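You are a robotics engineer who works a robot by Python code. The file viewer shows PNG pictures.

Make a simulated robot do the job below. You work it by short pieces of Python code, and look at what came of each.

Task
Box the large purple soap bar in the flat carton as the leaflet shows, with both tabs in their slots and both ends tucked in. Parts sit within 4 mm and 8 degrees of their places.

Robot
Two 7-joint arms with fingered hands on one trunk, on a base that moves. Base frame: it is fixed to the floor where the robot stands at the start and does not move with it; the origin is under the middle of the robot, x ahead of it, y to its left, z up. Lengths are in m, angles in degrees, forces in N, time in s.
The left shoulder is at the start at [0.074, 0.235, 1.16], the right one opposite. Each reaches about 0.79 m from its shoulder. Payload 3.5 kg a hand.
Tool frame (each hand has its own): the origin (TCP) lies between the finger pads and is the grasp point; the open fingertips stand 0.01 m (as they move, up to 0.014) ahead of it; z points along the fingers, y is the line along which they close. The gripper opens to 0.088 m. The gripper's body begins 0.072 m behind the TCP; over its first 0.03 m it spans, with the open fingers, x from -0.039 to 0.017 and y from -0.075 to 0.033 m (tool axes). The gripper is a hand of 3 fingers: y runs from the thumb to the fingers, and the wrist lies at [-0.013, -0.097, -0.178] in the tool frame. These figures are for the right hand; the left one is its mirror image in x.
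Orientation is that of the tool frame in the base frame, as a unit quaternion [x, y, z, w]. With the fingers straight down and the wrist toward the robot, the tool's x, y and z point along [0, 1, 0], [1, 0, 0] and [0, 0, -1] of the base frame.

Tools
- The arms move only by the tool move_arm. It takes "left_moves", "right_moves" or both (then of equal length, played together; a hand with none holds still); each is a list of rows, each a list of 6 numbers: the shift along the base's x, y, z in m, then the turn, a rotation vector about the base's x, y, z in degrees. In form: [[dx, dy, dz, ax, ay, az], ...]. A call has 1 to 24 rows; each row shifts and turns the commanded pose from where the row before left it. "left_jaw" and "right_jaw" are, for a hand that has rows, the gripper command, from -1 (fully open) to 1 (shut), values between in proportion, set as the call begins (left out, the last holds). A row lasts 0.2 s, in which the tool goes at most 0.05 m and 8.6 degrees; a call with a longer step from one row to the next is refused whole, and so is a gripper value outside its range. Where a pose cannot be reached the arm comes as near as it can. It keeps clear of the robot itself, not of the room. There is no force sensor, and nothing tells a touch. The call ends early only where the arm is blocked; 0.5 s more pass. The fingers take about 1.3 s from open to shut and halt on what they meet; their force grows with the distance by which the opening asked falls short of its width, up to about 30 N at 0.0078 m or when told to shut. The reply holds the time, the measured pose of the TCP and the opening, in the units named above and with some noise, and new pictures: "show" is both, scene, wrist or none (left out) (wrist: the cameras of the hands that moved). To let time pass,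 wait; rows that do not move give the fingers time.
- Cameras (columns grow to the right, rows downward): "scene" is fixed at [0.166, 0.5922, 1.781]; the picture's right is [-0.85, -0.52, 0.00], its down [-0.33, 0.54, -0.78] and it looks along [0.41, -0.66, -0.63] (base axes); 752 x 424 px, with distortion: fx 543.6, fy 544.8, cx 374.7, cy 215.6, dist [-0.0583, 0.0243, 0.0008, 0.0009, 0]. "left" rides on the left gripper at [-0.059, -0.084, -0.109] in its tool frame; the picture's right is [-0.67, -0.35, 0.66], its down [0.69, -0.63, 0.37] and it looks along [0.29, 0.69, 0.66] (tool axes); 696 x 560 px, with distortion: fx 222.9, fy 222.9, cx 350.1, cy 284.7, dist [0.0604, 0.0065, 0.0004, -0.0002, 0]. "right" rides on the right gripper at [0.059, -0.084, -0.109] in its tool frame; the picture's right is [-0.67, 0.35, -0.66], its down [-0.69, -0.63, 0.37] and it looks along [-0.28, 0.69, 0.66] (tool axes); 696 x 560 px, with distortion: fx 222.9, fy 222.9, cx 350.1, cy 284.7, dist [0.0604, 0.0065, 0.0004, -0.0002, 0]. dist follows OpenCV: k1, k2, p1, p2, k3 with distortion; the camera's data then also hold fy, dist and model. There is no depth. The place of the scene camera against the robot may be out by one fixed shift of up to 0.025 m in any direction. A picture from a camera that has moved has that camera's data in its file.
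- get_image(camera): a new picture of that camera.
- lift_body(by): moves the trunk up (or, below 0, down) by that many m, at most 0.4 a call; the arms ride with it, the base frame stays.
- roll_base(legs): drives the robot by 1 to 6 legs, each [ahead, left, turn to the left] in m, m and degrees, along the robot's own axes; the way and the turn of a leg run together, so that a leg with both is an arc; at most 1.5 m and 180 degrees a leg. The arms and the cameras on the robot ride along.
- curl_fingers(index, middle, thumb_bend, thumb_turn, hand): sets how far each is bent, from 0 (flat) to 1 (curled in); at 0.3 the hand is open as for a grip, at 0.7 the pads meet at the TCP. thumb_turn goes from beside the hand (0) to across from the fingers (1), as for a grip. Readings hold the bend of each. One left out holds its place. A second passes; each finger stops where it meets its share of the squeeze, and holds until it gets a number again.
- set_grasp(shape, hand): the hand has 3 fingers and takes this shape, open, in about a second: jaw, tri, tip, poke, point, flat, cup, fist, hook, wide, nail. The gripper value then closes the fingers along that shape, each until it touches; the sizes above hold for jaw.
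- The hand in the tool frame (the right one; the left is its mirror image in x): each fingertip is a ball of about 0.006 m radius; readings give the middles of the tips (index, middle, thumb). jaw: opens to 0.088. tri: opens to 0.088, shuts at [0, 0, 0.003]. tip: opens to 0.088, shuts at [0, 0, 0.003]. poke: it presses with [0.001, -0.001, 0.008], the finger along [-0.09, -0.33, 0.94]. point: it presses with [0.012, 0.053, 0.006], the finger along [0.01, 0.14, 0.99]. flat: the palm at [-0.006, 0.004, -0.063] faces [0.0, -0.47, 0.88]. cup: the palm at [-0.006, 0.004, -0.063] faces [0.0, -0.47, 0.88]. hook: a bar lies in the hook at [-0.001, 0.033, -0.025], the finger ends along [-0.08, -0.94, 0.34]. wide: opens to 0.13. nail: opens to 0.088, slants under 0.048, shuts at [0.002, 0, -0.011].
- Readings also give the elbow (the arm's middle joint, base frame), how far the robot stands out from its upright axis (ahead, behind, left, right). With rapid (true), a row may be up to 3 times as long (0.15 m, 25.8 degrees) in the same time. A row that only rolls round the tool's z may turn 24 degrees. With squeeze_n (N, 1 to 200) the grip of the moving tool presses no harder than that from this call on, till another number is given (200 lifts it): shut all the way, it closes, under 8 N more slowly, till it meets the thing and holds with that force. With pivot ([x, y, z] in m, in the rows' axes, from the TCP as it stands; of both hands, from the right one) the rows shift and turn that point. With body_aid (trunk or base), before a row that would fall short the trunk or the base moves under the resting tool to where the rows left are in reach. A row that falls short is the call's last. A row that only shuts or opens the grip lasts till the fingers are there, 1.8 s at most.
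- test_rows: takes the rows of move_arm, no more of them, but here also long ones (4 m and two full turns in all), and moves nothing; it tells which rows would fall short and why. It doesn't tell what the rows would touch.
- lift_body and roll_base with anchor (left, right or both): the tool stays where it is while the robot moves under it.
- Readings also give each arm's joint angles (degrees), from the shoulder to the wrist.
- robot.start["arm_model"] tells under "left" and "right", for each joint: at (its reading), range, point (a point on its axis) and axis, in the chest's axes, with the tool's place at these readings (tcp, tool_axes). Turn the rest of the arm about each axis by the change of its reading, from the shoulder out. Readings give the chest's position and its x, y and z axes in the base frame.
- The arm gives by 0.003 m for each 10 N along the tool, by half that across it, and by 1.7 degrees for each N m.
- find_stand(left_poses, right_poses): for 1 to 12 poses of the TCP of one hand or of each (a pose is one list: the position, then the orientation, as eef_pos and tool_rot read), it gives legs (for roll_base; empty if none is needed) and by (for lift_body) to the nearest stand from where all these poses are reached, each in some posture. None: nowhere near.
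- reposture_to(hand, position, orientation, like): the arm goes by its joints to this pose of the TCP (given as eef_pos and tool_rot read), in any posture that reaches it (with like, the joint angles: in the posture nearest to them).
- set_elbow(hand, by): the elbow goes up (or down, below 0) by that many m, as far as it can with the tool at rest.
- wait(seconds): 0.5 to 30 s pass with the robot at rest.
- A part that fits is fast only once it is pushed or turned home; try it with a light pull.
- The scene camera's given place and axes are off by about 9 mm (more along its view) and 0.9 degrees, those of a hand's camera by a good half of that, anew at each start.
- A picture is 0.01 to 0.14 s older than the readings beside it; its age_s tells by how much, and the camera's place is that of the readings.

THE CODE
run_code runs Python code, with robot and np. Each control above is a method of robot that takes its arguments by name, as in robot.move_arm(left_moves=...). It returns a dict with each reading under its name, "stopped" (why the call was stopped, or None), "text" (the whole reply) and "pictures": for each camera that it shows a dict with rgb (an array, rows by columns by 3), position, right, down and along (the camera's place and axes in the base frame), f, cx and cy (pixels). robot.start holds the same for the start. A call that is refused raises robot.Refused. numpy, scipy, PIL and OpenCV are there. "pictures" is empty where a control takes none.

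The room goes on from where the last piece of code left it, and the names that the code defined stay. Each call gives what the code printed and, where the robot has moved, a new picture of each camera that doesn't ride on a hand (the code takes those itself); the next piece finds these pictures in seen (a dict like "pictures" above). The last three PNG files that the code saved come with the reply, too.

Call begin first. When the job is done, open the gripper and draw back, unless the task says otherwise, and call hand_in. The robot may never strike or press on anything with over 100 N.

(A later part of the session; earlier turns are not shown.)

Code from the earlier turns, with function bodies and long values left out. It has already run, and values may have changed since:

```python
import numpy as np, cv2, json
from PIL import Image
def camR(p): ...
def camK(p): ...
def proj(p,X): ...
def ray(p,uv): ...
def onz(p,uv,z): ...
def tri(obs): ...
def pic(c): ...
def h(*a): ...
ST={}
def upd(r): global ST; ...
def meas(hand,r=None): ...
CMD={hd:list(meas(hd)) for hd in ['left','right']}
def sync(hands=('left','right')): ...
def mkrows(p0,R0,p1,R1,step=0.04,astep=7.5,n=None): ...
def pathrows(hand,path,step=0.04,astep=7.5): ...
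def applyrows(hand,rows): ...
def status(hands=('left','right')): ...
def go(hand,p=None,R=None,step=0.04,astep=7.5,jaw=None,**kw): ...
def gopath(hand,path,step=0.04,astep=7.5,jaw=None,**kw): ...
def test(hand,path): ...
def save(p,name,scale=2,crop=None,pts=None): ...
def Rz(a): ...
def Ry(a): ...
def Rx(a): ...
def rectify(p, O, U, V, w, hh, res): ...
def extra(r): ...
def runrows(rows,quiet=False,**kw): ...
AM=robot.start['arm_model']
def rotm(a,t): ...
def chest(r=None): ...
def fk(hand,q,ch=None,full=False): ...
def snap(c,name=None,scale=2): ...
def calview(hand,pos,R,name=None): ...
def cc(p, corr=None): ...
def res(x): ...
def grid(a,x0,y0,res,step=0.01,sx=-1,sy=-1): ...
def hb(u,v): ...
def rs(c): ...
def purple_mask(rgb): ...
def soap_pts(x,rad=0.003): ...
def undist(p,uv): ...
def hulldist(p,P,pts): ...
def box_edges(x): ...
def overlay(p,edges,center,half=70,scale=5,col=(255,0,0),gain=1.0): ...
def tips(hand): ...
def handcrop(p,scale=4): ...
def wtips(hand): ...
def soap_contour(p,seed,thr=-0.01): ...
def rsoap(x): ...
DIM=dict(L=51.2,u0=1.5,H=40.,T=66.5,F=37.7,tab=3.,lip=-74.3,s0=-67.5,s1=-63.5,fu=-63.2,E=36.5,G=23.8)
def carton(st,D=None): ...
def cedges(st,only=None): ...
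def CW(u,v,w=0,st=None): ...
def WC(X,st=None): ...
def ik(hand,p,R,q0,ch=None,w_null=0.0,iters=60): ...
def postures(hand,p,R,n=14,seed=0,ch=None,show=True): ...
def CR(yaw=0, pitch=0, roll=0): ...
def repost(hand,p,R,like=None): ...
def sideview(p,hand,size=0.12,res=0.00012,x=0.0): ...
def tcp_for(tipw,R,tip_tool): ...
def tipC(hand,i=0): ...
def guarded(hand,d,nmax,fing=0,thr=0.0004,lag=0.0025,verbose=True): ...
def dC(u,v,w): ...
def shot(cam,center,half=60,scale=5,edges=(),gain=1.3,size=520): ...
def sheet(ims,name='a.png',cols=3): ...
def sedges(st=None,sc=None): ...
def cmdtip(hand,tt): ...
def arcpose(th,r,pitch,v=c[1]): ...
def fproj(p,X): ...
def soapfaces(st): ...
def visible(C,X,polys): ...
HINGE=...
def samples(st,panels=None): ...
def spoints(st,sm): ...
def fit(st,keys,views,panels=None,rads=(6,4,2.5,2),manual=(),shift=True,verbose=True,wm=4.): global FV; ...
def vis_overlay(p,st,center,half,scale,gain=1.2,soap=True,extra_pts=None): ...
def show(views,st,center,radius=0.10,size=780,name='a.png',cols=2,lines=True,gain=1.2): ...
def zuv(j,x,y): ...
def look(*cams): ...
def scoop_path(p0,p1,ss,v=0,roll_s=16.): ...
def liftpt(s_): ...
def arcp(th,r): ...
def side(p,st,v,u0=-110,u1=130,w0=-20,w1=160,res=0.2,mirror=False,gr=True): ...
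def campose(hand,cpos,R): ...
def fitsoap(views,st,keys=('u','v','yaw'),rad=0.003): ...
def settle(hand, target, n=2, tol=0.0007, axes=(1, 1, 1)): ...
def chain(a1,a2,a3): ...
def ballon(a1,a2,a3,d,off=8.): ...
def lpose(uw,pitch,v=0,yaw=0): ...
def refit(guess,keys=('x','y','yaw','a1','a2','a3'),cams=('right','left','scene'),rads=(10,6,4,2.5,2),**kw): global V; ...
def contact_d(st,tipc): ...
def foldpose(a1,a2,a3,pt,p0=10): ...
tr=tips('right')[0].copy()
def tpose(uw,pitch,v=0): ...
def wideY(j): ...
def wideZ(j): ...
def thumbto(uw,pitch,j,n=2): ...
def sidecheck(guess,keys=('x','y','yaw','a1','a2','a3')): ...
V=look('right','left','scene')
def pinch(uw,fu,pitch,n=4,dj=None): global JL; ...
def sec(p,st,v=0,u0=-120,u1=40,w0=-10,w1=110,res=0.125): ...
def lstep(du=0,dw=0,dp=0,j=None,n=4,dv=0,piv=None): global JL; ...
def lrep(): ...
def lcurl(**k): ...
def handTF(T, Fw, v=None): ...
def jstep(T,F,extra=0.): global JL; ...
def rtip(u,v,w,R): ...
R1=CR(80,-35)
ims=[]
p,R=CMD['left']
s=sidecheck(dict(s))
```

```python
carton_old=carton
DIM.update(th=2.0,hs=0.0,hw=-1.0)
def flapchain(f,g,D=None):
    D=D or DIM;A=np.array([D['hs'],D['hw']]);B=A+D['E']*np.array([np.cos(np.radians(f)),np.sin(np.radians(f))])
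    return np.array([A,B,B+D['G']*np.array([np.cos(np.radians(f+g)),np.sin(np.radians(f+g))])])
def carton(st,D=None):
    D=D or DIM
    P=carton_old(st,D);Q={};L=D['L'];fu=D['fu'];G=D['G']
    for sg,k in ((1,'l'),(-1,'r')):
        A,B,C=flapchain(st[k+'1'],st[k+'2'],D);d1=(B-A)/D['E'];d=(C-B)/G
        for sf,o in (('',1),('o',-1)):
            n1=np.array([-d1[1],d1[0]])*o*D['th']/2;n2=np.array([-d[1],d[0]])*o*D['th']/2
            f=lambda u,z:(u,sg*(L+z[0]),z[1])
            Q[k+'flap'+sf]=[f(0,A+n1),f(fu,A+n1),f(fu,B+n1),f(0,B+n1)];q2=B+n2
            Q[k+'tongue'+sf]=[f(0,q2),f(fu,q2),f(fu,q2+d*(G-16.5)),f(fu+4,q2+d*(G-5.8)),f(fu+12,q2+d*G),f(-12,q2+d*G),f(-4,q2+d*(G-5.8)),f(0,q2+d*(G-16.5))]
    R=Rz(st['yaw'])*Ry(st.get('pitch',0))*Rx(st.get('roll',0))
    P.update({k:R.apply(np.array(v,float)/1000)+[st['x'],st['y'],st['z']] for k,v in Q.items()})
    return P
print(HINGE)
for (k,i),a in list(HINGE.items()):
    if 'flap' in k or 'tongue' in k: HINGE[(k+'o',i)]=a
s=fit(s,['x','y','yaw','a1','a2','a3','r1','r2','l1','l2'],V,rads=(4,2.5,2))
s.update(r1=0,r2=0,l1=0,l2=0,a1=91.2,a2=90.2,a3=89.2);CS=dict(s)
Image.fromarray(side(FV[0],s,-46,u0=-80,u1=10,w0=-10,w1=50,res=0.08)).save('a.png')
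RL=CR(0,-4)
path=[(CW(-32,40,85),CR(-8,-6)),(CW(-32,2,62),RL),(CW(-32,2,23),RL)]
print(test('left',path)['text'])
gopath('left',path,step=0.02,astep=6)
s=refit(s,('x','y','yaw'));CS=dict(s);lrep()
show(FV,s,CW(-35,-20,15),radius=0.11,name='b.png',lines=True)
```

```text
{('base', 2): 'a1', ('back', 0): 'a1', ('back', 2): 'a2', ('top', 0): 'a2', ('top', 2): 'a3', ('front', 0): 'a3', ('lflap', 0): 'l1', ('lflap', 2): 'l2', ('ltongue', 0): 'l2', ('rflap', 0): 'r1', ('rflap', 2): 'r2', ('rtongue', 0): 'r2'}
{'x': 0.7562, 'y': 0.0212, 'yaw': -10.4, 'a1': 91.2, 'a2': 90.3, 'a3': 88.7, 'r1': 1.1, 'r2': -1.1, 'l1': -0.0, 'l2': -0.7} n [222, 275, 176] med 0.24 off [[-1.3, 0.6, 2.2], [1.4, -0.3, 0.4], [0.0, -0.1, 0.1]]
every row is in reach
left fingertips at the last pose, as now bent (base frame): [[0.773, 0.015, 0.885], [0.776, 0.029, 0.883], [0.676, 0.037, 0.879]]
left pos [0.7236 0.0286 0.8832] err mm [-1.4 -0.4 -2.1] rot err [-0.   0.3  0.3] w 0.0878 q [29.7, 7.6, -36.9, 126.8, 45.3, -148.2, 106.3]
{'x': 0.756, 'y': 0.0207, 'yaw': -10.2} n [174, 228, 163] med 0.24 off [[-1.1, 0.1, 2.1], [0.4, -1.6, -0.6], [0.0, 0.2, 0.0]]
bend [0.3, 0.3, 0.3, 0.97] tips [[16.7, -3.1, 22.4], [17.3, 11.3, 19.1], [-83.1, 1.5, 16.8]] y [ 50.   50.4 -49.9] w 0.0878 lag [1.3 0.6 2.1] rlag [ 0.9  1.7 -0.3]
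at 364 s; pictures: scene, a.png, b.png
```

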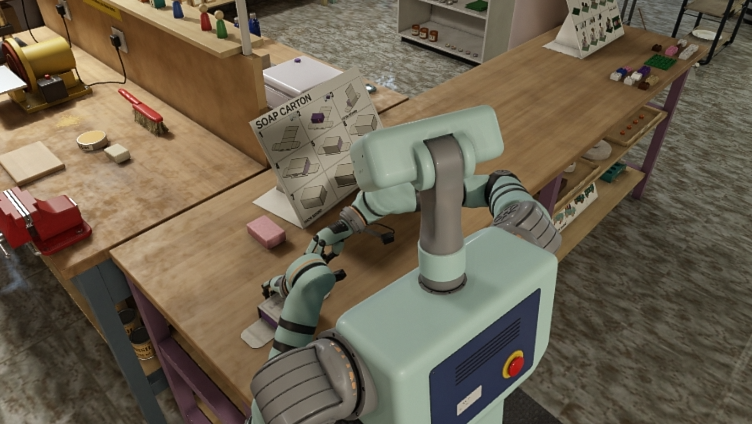

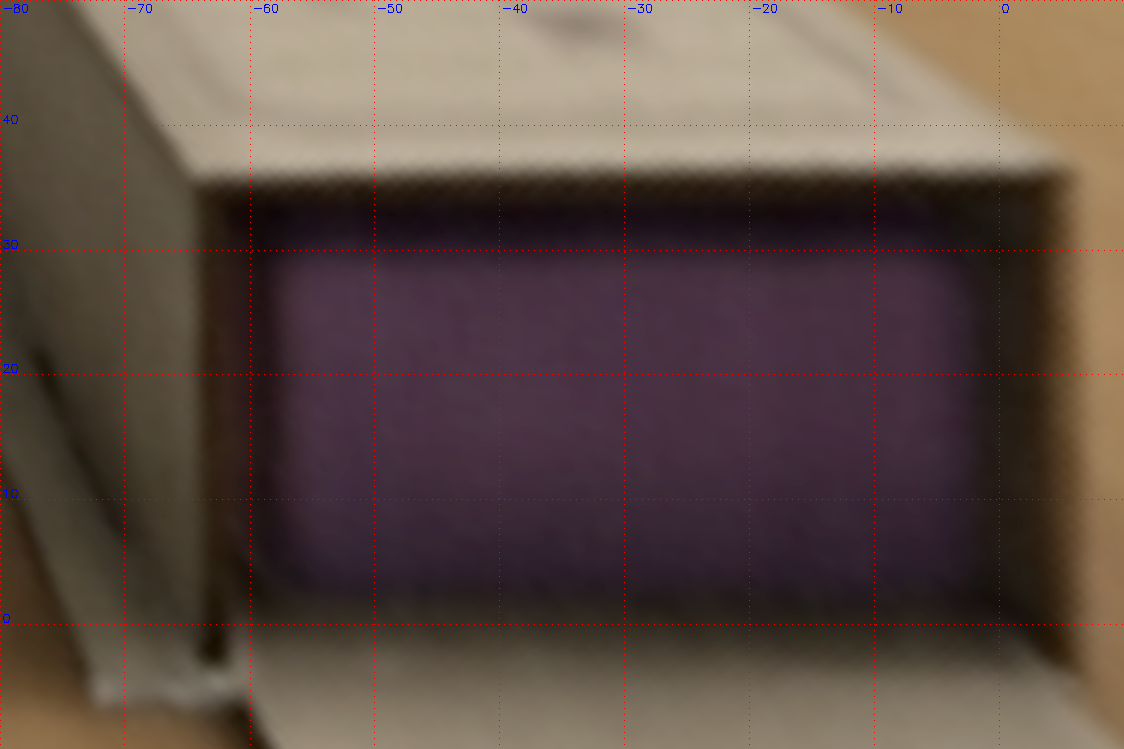

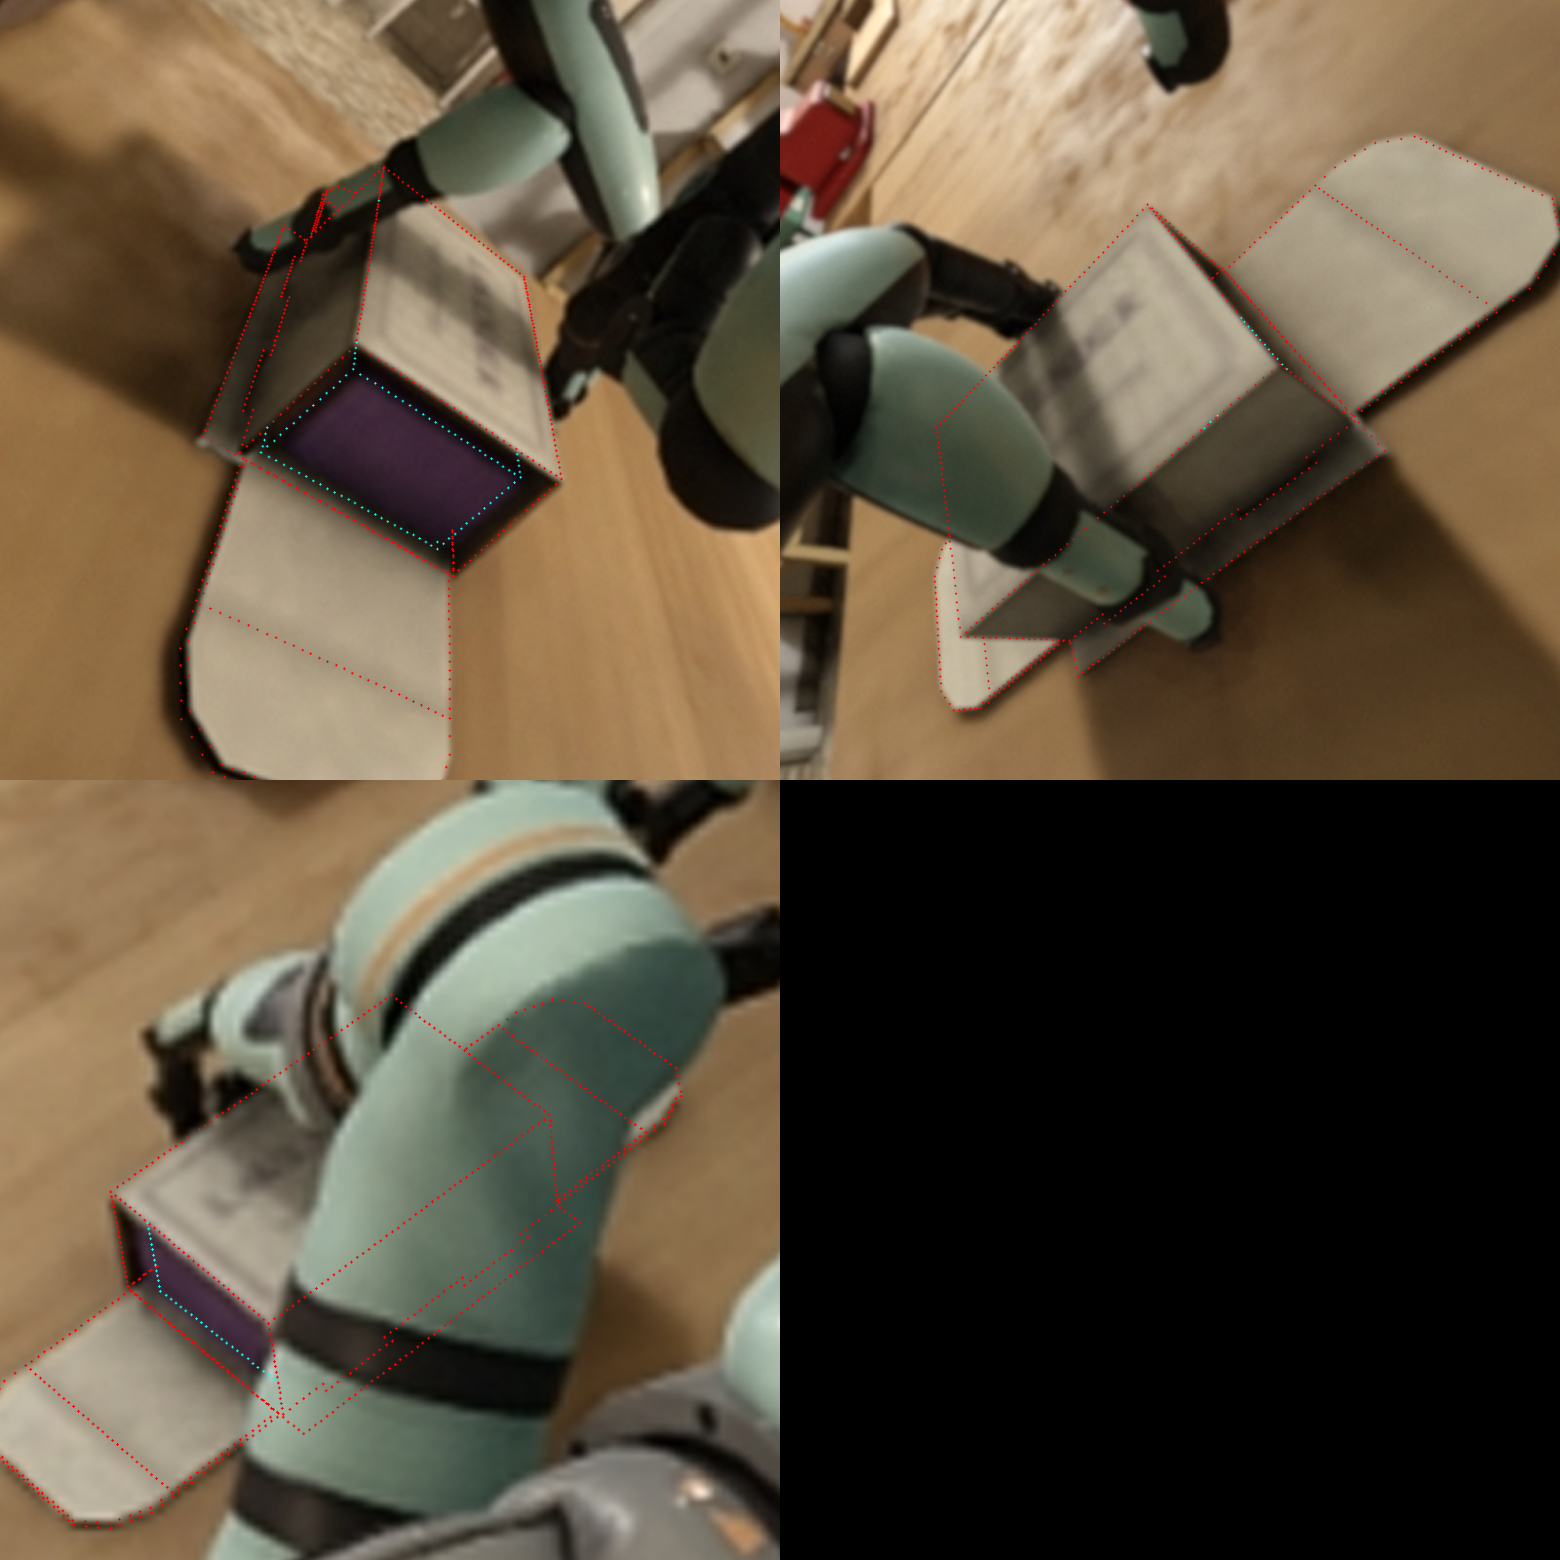

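```python
runrows({'left':[[0]*6]},quiet=True,left_jaw=1,squeeze_n=8)
upd(robot.wait(seconds=0.7));lrep()
s=refit(s,('x','y','yaw','a1','a2','a3'));CS=dict(CS,x=s['x'],y=s['y'],yaw=s['yaw'])
R2=CR(80,-42)
path=[rtip(-35,-125,70,CR(80,-38)),rtip(-32,-128,18,R2)]
print(test('right',path)['text'])
gopath('right',path,step=0.02,astep=5)
print(ST['right_elbow'])
s=refit(CS,('x','y','yaw'))
show(FV,s,CW(-35,-60,15),radius=0.11,name='b.png',lines=True)
```

```text
bend [0.37, 0.4, 0.35, 0.98] tips [[6.9, -3.6, 20.1], [4.6, 10.9, 20.6], [-74.4, 2.0, 15.2]] y [ 40.6  38.3 -40.9] w 0.0739 lag [1.8 0.7 1.6] rlag [ 1.1  1.6 -0.3]
{'x': 0.7544, 'y': 0.0211, 'yaw': -10.1, 'a1': 91.7, 'a2': 89.7, 'a3': 89.4} n [191, 223, 158] med 0.25 off [[-1.9, 0.1, 2.3], [0.7, -1.1, -0.5], [-0.1, 0.2, -0.1]]
every row is in reach
right fingertips at the last pose, as now bent (base frame): [[0.701, -0.098, 0.88], [0.699, -0.13, 0.909], [0.689, -0.122, 0.906]]
right pos [ 0.7017 -0.1048  0.882 ] err mm [-0.5 -4.2 -0.3] rot err [ 0.1 -0.1  0.2] w 0.0 q [36.7, 49.8, -41.2, 98.8, 146.6, -53.9, -68.0]
[0.3768, -0.3799, 0.9791]
{'x': 0.7539, 'y': 0.0222, 'yaw': -10.1} n [171, 232, 161] med 0.27 off [[-3.5, -0.1, -0.6], [0.6, -0.2, -0.5], [-0.2, 1.3, -0.2]]
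at 368 s; pictures: scene, b.png
```

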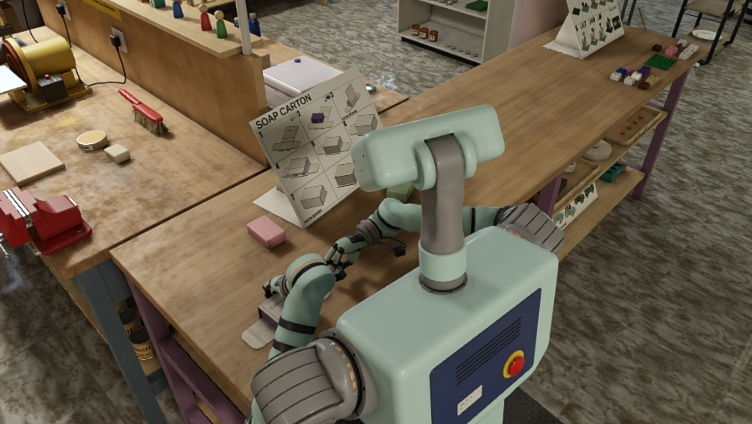

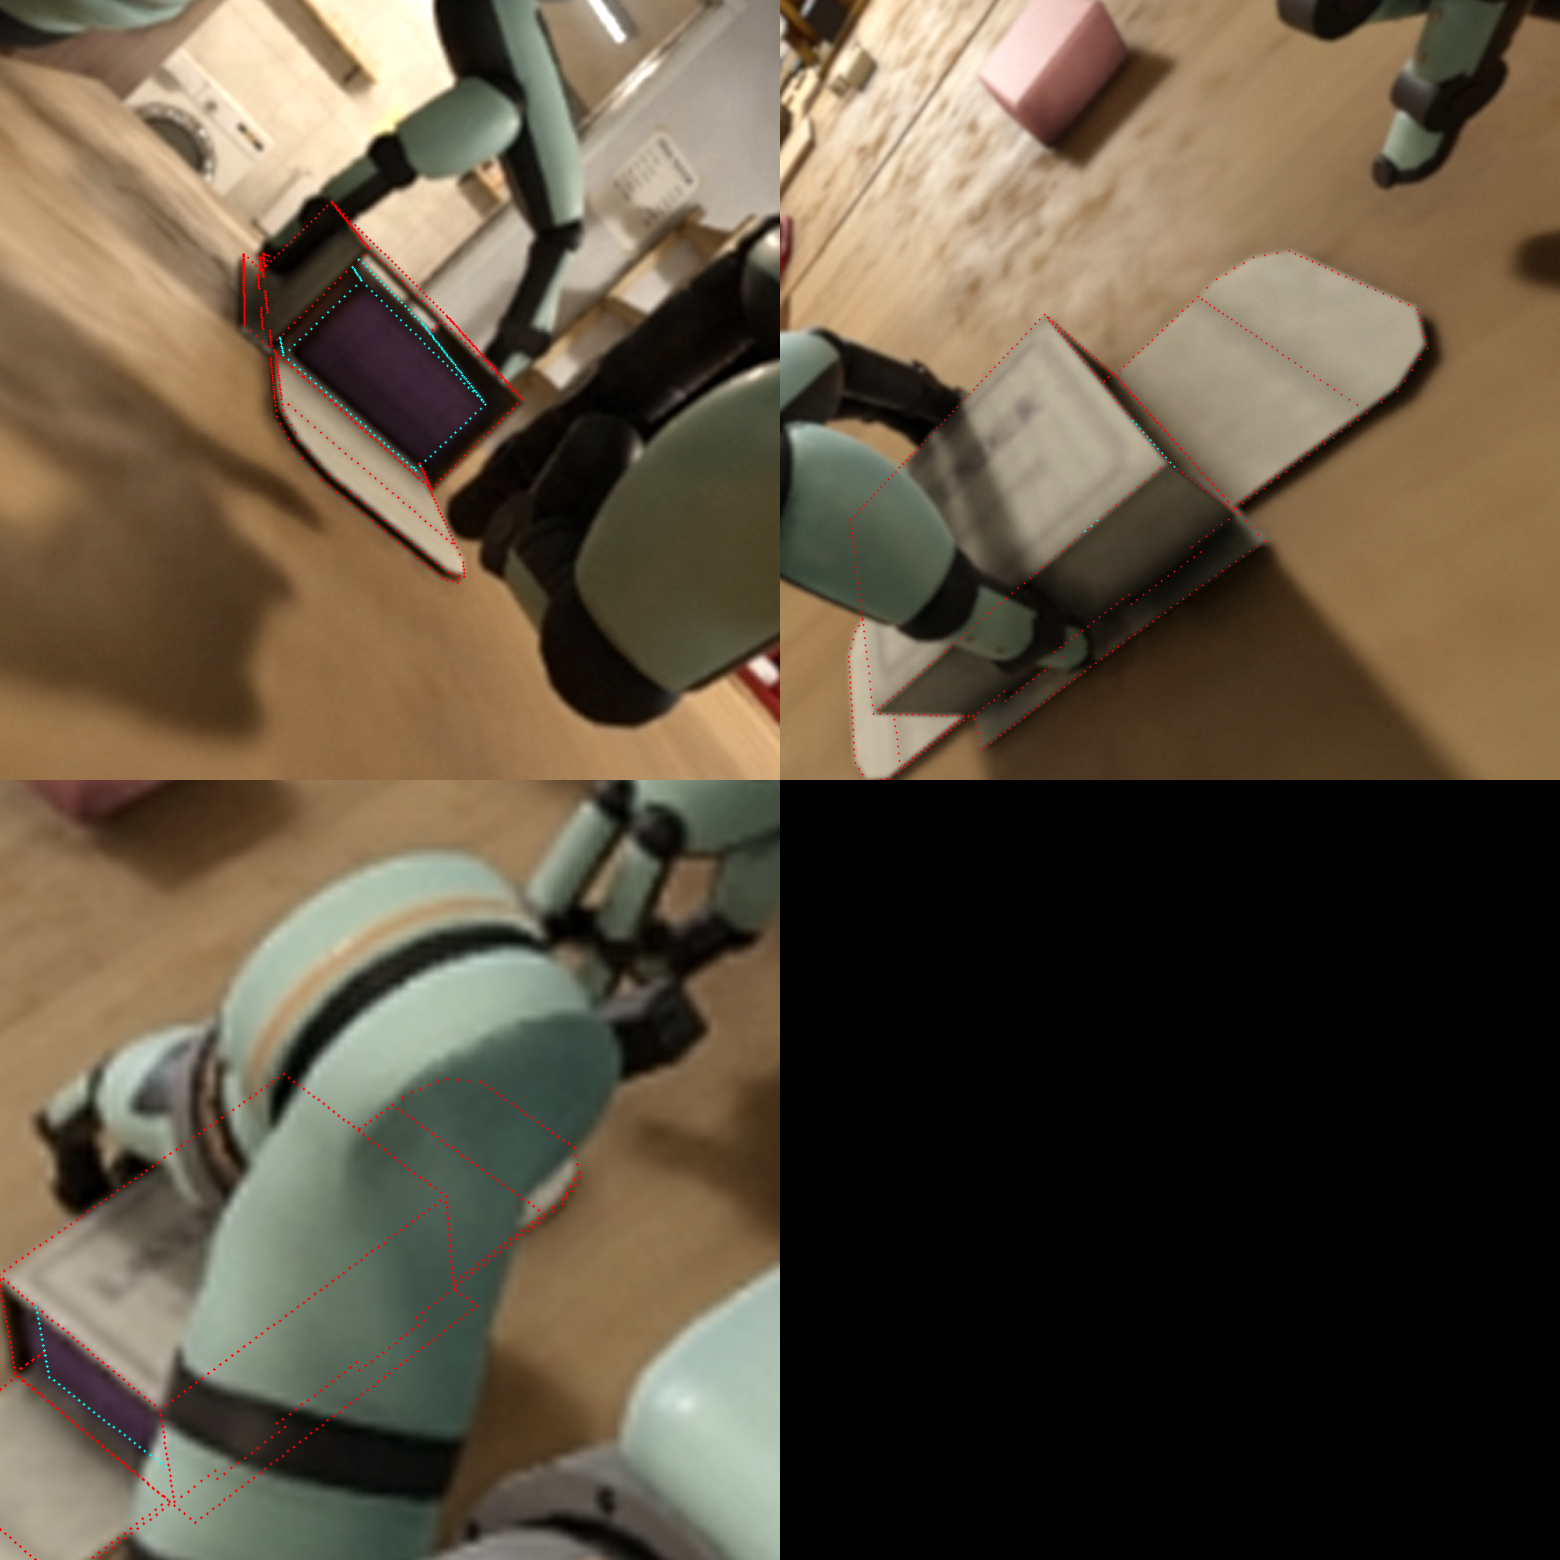

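```python
CS=dict(CS,x=s['x'],y=s['y'],yaw=s['yaw'])
print(AM['right']['range'])
def tiltT(deg,piv=(0,51.2,-2)):
    Q=Rz(CS['yaw'])*Rx(deg)*Rz(-CS['yaw']);c=CW(*piv);return Q,c
def applyT(T,p,R=None):
    Q,c=T;return (c+Q.apply(p-c),Q*R) if R is not None else c+Q.apply(p-c)
L0=(CMD['left'][0].copy(),CMD['left'][1])
path=[applyT(tiltT(-a),*L0) for a in (3,6,9)]
gopath('left',path,step=0.003,astep=1.5)
status(['right'])
o=applyT(tiltT(-9),CW(0,0,0))
st=refit(dict(CS,x=o[0],y=o[1],z=o[2],roll=-9,l1=9),('x','y','z','yaw','roll','r1','r2','l1'))
show(FV,st,CW(-35,-60,25),radius=0.11,name='b.png',lines=True)
```

```text
[[-66.0, 170.0], [-23.0, 147.0], [-147.0, 147.0], [2.0, 144.0], [-164.0, 164.0], [-164.0, 164.0], [-172.0, 172.0]]
left pos [0.7252 0.0333 0.8917] err mm [-0.6 -0.1 -1.1] rot err [0.  0.4 0.3] w 0.0732 q [28.3, 12.7, -34.5, 131.5, 46.9, -138.5, 106.6]
right pos [ 0.7018 -0.1048  0.8821] err mm [-0.4 -4.2 -0.2] rot err [-0.  -0.   0.2] w 0.0 q [36.8, 49.9, -41.2, 98.9, 146.5, -53.7, -67.9]
{'x': 0.752, 'y': 0.025, 'z': 0.8715, 'yaw': -10.3, 'roll': -6.3, 'r1': -0.3, 'r2': 5.0, 'l1': 4.1} n [138, 233, 179] med 0.27 off [[0.5, -0.3, 1.0], [-2.3, -0.1, -0.3], [-0.1, 0.4, -0.1]]
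at 370 s; pictures: scene, b.png
```

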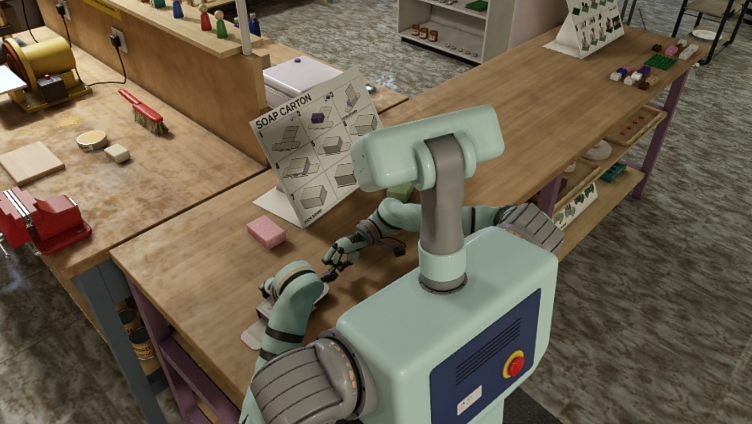

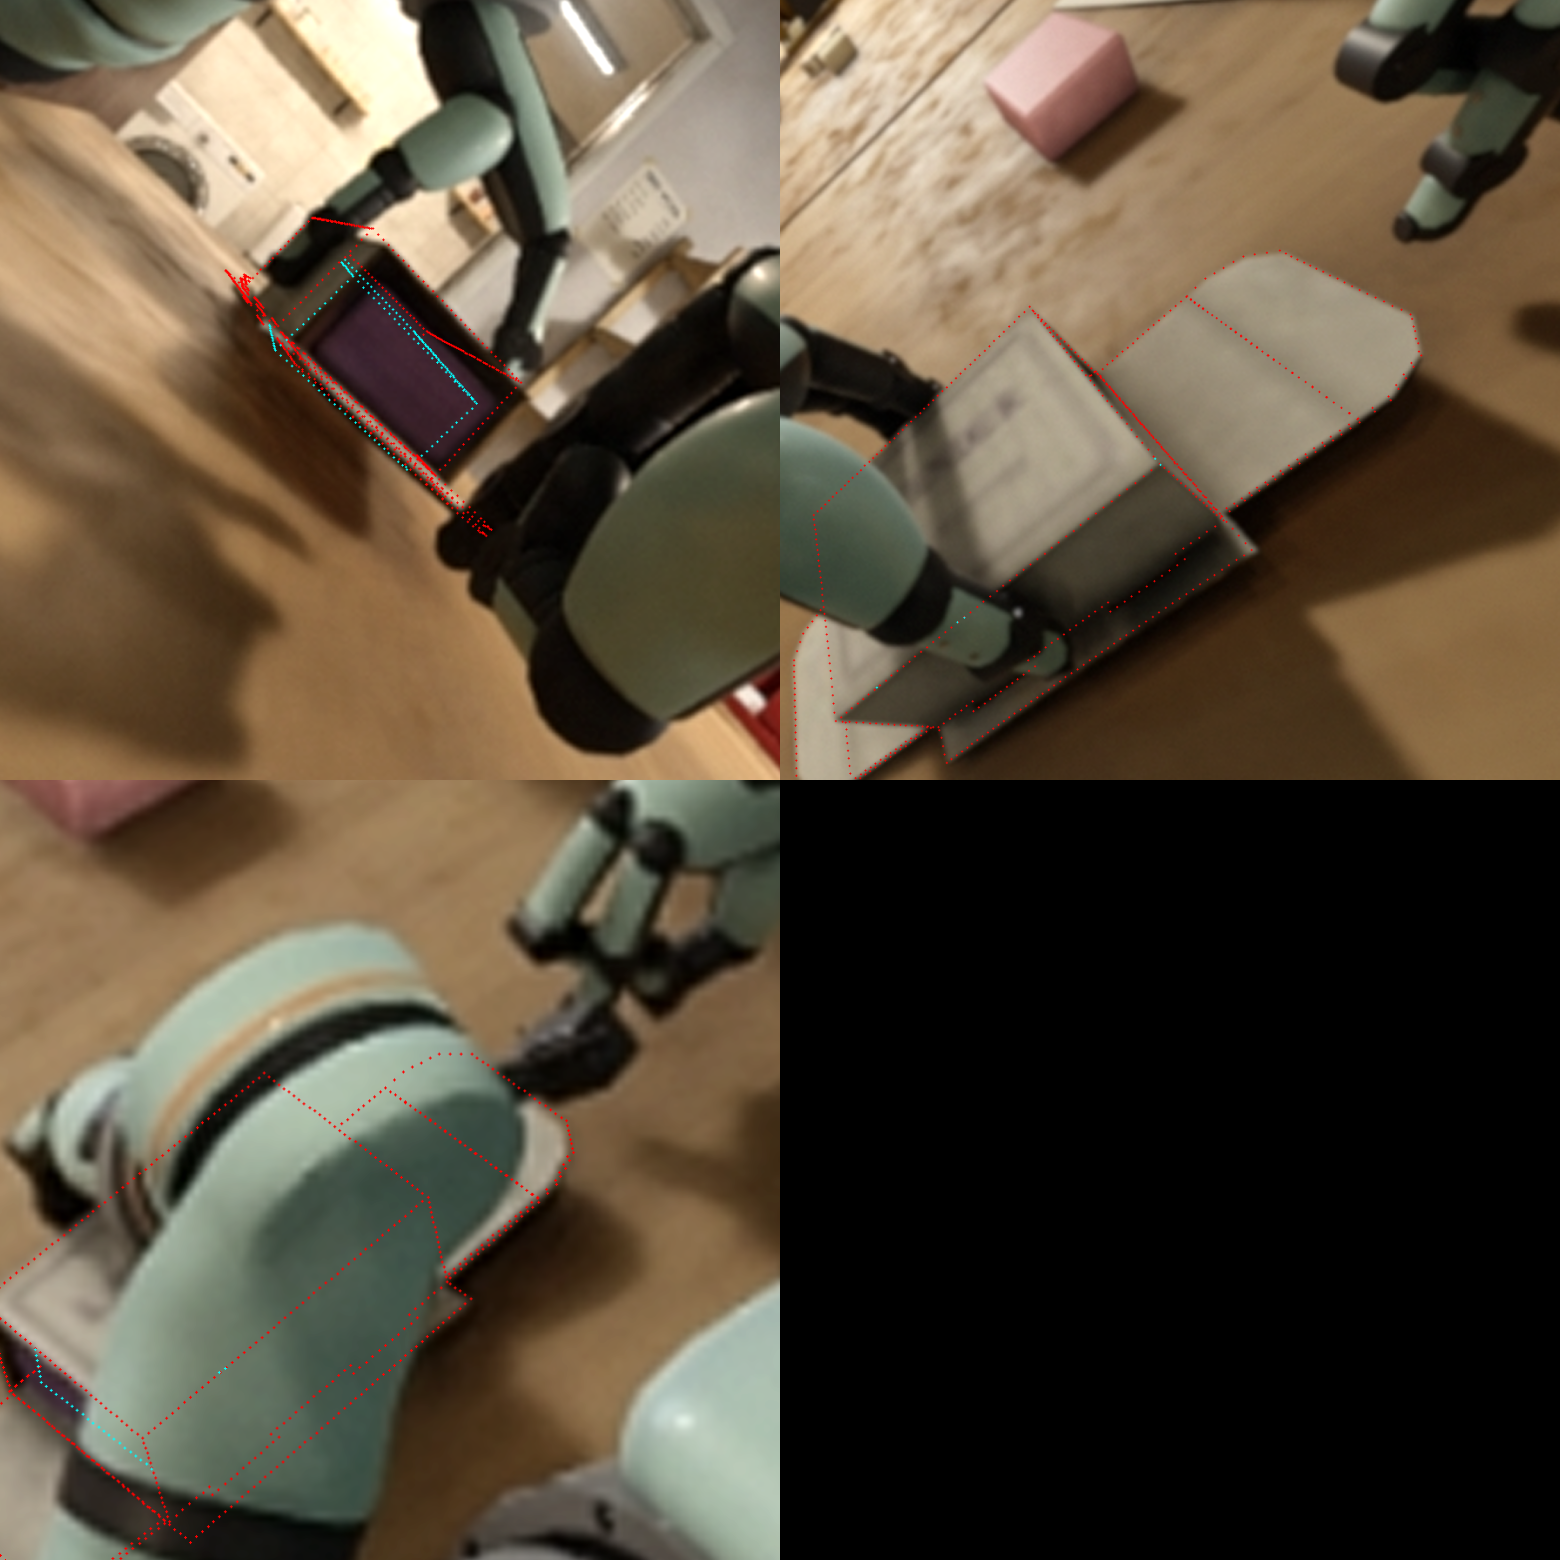

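```python
def BW(st,u,v,w): return np.array([st['x'],st['y'],st['z']])+(Rz(st['yaw'])*Ry(st.get('pitch',0))*Rx(st.get('roll',0))).apply(np.array([u,v,w],float)/1000)
print(np.round(WC(carton(st)['rtongueo'][[4,5]]),1),np.round(WC(BW(st,-32,-51.2,-1)),1),np.round(tipC('right'),1))
sync(['right'])
Aw=WC(BW(st,-32,-51.2,-1))
def arc(al,r,off):
    a=np.radians(al);return (Aw[0],Aw[1]-(r*np.cos(a)+off*np.sin(a)),Aw[2]+r*np.sin(a)-off*np.cos(a))
pts=[arc(7,72,10),arc(7,63,10),arc(13,61.5,10),arc(22,60,10),arc(32,58,10),arc(42,56,9)]
print(np.round(pts,1))
gopath('right',[rtip(*q,R2) for q in pts[:2]],step=0.005)
print(np.round(tipC('right'),1))
gopath('right',[rtip(*q,R2) for q in pts[2:]],step=0.004)
print(np.round(tipC('right'),1));lrep()
st=refit(dict(st,r1=30,r2=10),('x','y','z','yaw','roll','r1','r2','l1'))
show(FV,st,CW(-35,-60,25),radius=0.11,name='b.png',lines=True)
```

```text
[[ -54.  -108.3   21.1]
 [ -14.8 -108.5   21.1]] [-34.6 -48.5  13.7] [ -31.1 -132.3   16.9]
[[ -34.6 -121.2   12.6]
 [ -34.6 -112.3   11.5]
 [ -34.6 -110.7   17.8]
 [ -34.6 -107.9   27. ]
 [ -34.6 -103.    36. ]
 [ -34.6  -96.2   44.5]]
right pos [ 0.7005 -0.0808  0.8747] err mm [-1.4  2.7 -1.1] rot err [ 0.   0.  -0.3] w 0.0 q [36.5, 47.9, -42.9, 100.6, 142.2, -49.6, -67.3]
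[ -36.8 -109.6   10.1]
right pos [ 0.7036 -0.0651  0.9095] err mm [-1.1  2.5  0.7] rot err [ 0.   0.  -0.3] w 0.0 q [40.4, 49.4, -44.2, 105.5, 138.5, -45.0, -60.9]
[-34.9 -91.2  45.8]
bend [0.39, 0.41, 0.36, 0.99] tips [[9.4, 1.7, 28.4], [7.8, 14.3, 27.8], [-68.9, 4.8, 23.2]] y [ 39.4  37.9 -39. ] w 0.0717 lag [0.6 0.2 0.9] rlag [ 1.6 -2.3 -0.7]
{'x': 0.7532, 'y': 0.0259, 'z': 0.8726, 'yaw': -8.9, 'roll': -6.9, 'r1': 27.4, 'r2': 35.8, 'l1': 6.5} n [96, 168, 147] med 0.28 off [[-9.0, -0.0, 5.2], [-0.3, -0.2, -0.1], [0.4, 0.2, 0.0]]
at 374 s; pictures: scene, b.png
```

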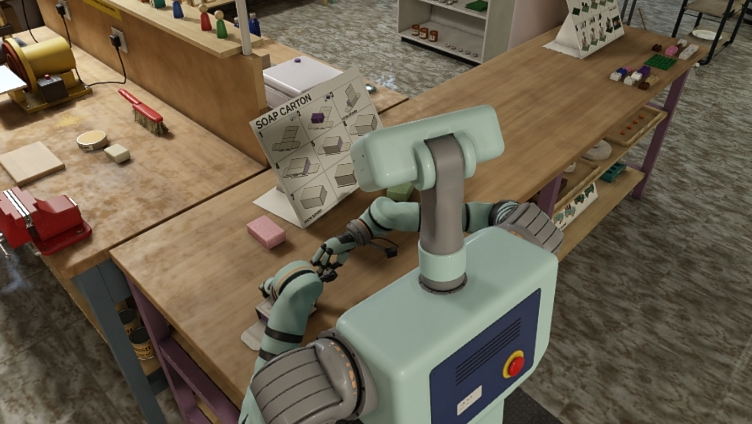

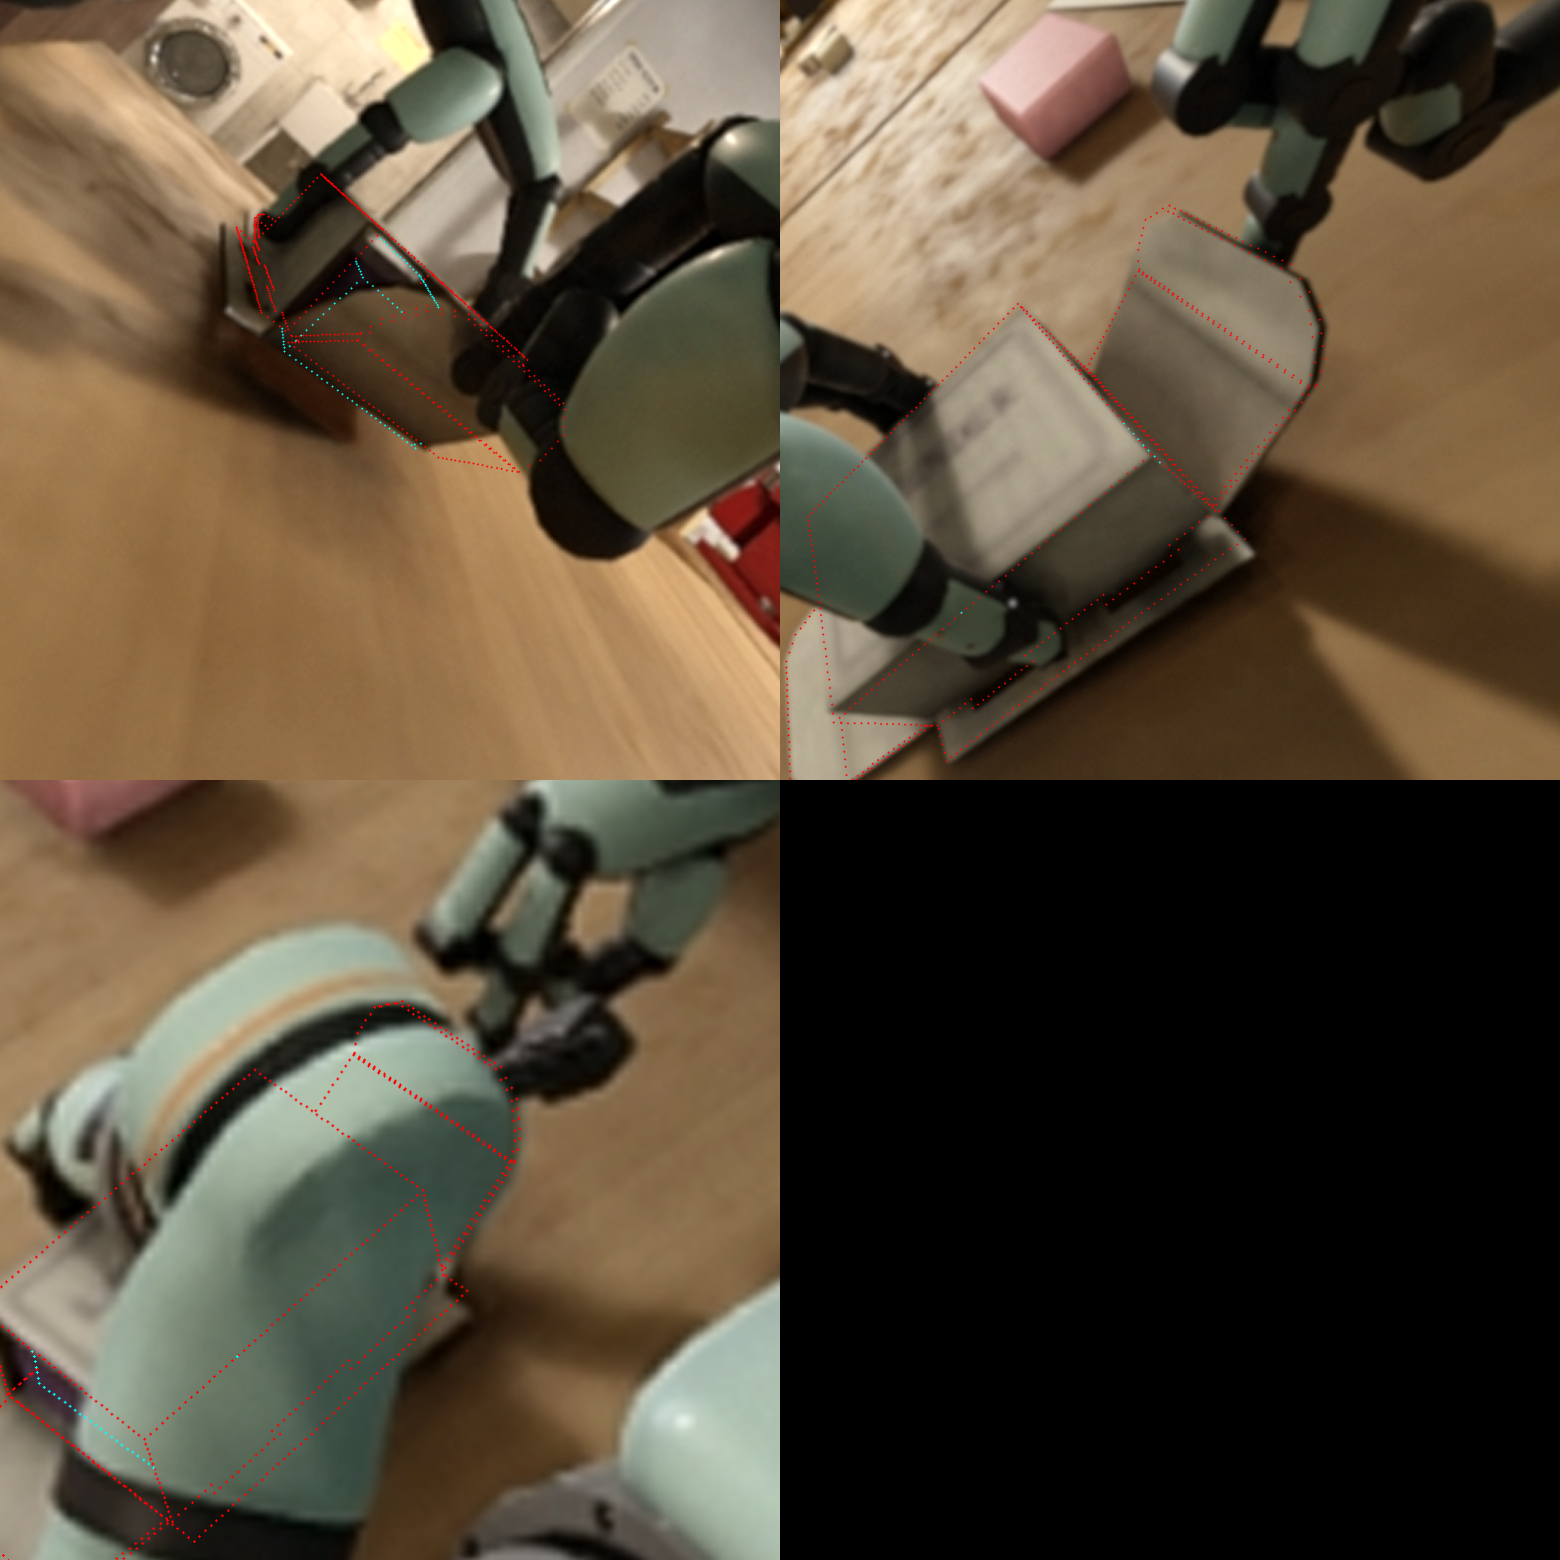

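```python
show(V[:2],st,BW(st,-66,-25,0),radius=0.045,name='b.png',lines=False,gain=1.8)
st2=fit(dict(st,pitch=-2),['x','y','z','yaw','roll','pitch','r1','r2','l1','a1','a2','a3'],V,rads=(8,6,4,2.5,2))
print(chain(st2['a1'],st2['a2'],st2['a3']))
show(FV[:2],st2,CW(-35,-40,25),radius=0.09,name='a.png',lines=True)
```

```text
{'x': 0.7531, 'y': 0.0254, 'z': 0.8671, 'yaw': -9.7, 'roll': -5.3, 'pitch': -0.4, 'r1': 43.9, 'r2': -5.9, 'l1': 8.2, 'a1': 86.3, 'a2': 92.1, 'a3': 84.0} n [96, 208, 152] med 0.26 off [[-7.2, 0.0, 1.5], [-0.1, -1.0, -0.2], [0.2, 0.4, -0.1]]
[[  1.5      0.    ]
 [  4.0604  39.918 ]
 [-62.4135  41.7841]
 [-67.4263   4.4189]]
at 374 s; pictures: b.png, a.png
```

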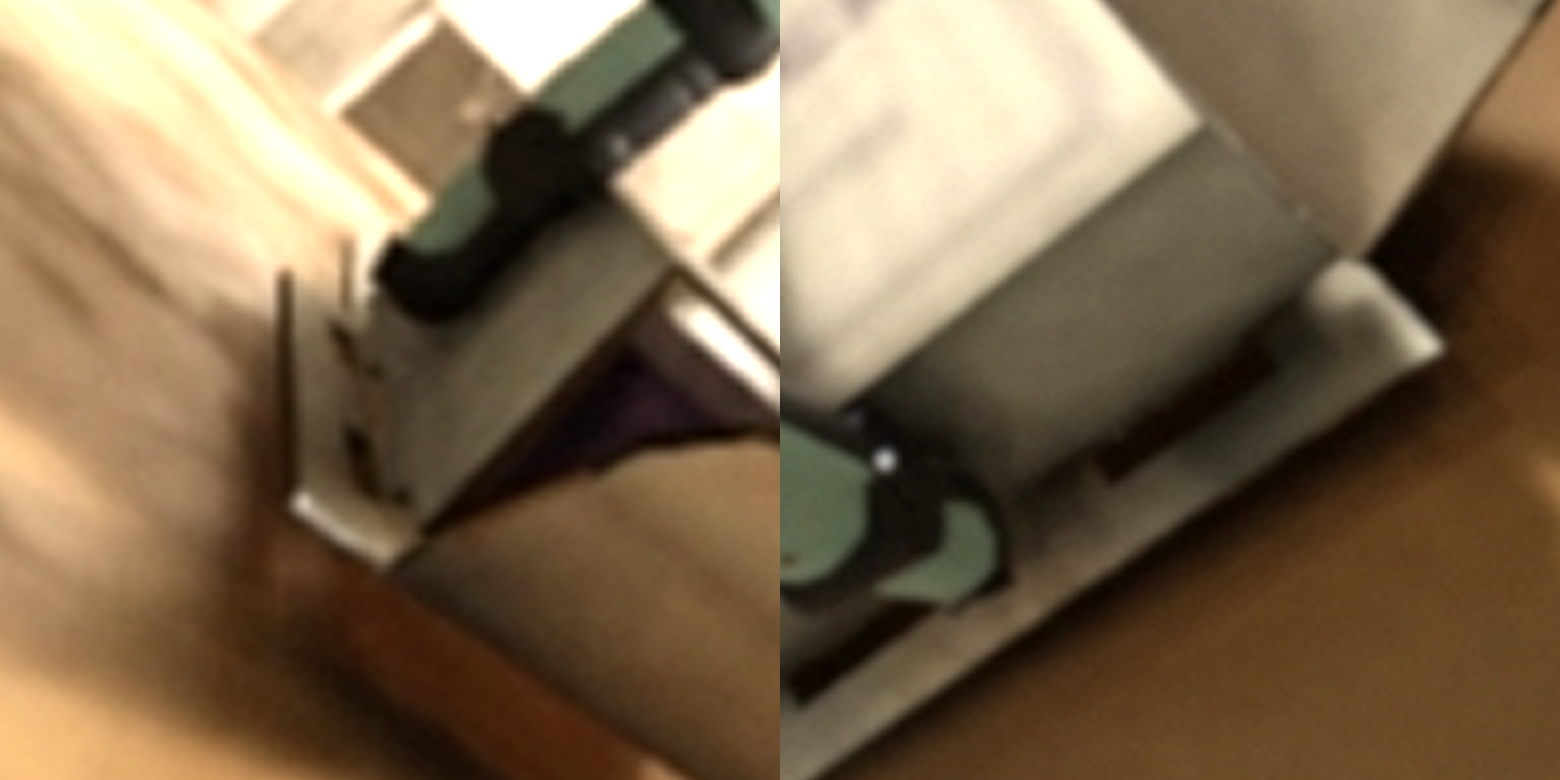

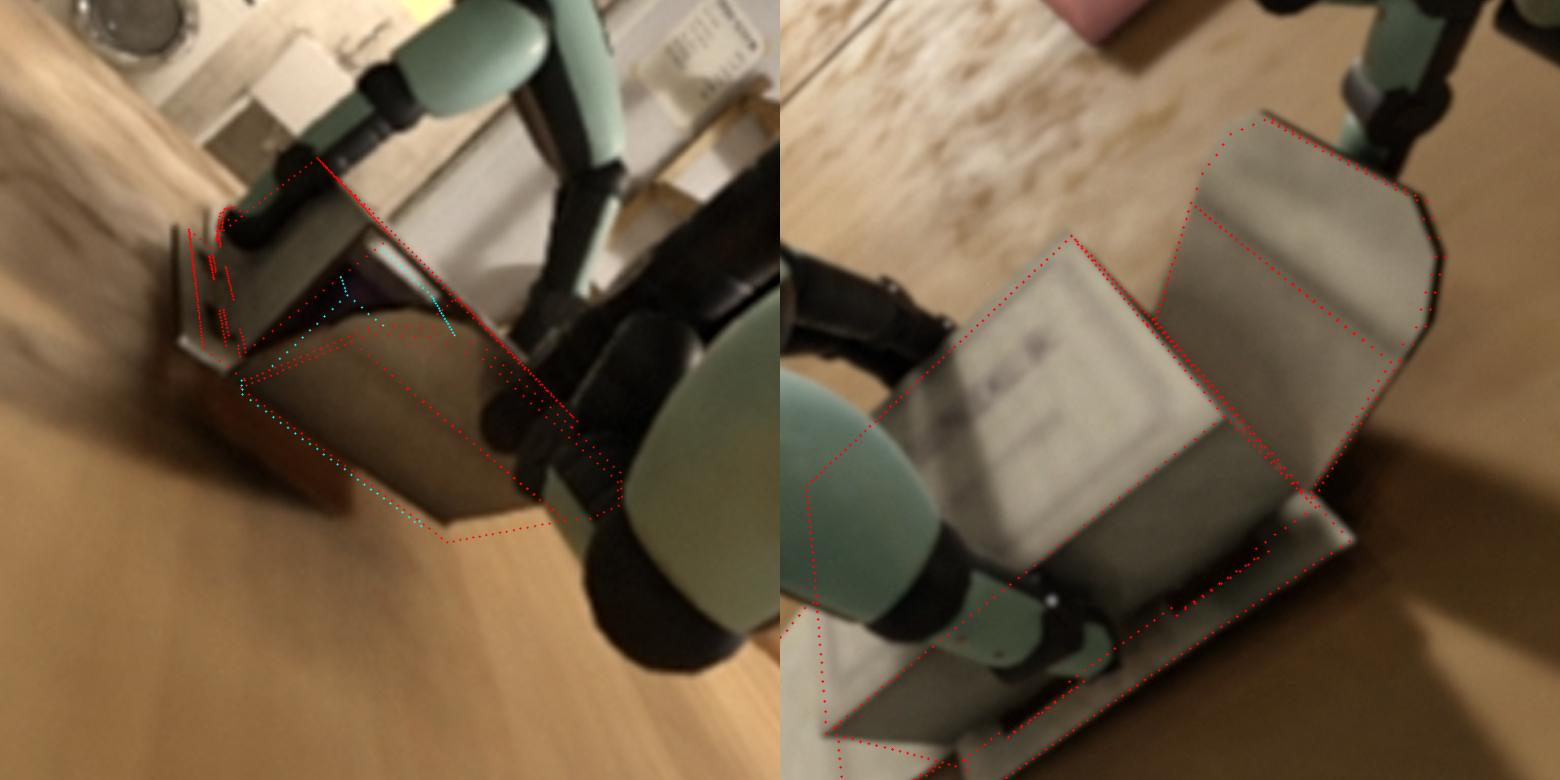

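```python
c0=WC(CMD['right'][0]+CMD['right'][1].apply(tr))
gopath('right',[rtip(c0[0],c0[1]-14,c0[2]-8,R2),rtip(c0[0],-135,45,R2),rtip(-40,-120,80,R1)],step=0.012,quiet=True)
path=[applyT(tiltT(-a),*L0) for a in (6,3,0)]
path[-1]=(path[-1][0]+dC(0,0,1.5),path[-1][1])
gopath('left',path,step=0.003,astep=1.5);lrep()
s=refit(dict(CS,r1=20,a1=90,a2=87,a3=93),('x','y','yaw','a1','a2','a3','r1','r2','l1'))
print(chain(s['a1'],s['a2'],s['a3']))
Image.fromarray(side(FV[0],s,-46,u0=-80,u1=10,w0=-10,w1=50,res=0.08)).save('a.png')
show(FV,s,CW(-35,-40,15),radius=0.1,name='b.png',lines=True)
```

```text
left pos [0.725  0.0276 0.8859] err mm [-0.  -1.4 -0.9] rot err [0.2 0.1 0.5] w 0.064 q [29.9, 7.4, -36.9, 126.8, 45.9, -149.1, 107.2]
bend [0.41, 0.42, 0.41, 0.98] tips [[8.4, -4.1, 22.9], [7.1, 9.5, 22.2], [-67.1, -1.1, 18.3]] y [ 37.7  36.4 -38. ] w 0.064 lag [-0.2  1.4  0.9] rlag [-1.1 -3.  -0.5]
{'x': 0.7502, 'y': 0.0222, 'yaw': -9.5, 'a1': 86.3, 'a2': 93.4, 'a3': 92.5, 'r1': 16.5, 'r2': 5.6, 'l1': 3.1} n [192, 240, 156] med 0.25 off [[-3.1, 0.1, 0.3], [1.0, -1.8, -1.8], [-0.2, 0.2, -0.2]]
[[  1.5      0.    ]
 [  4.0951  39.9157]
 [-62.4041  40.2526]
 [-60.9424   2.581 ]]
at 378 s; pictures: scene, a.png, b.png
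```

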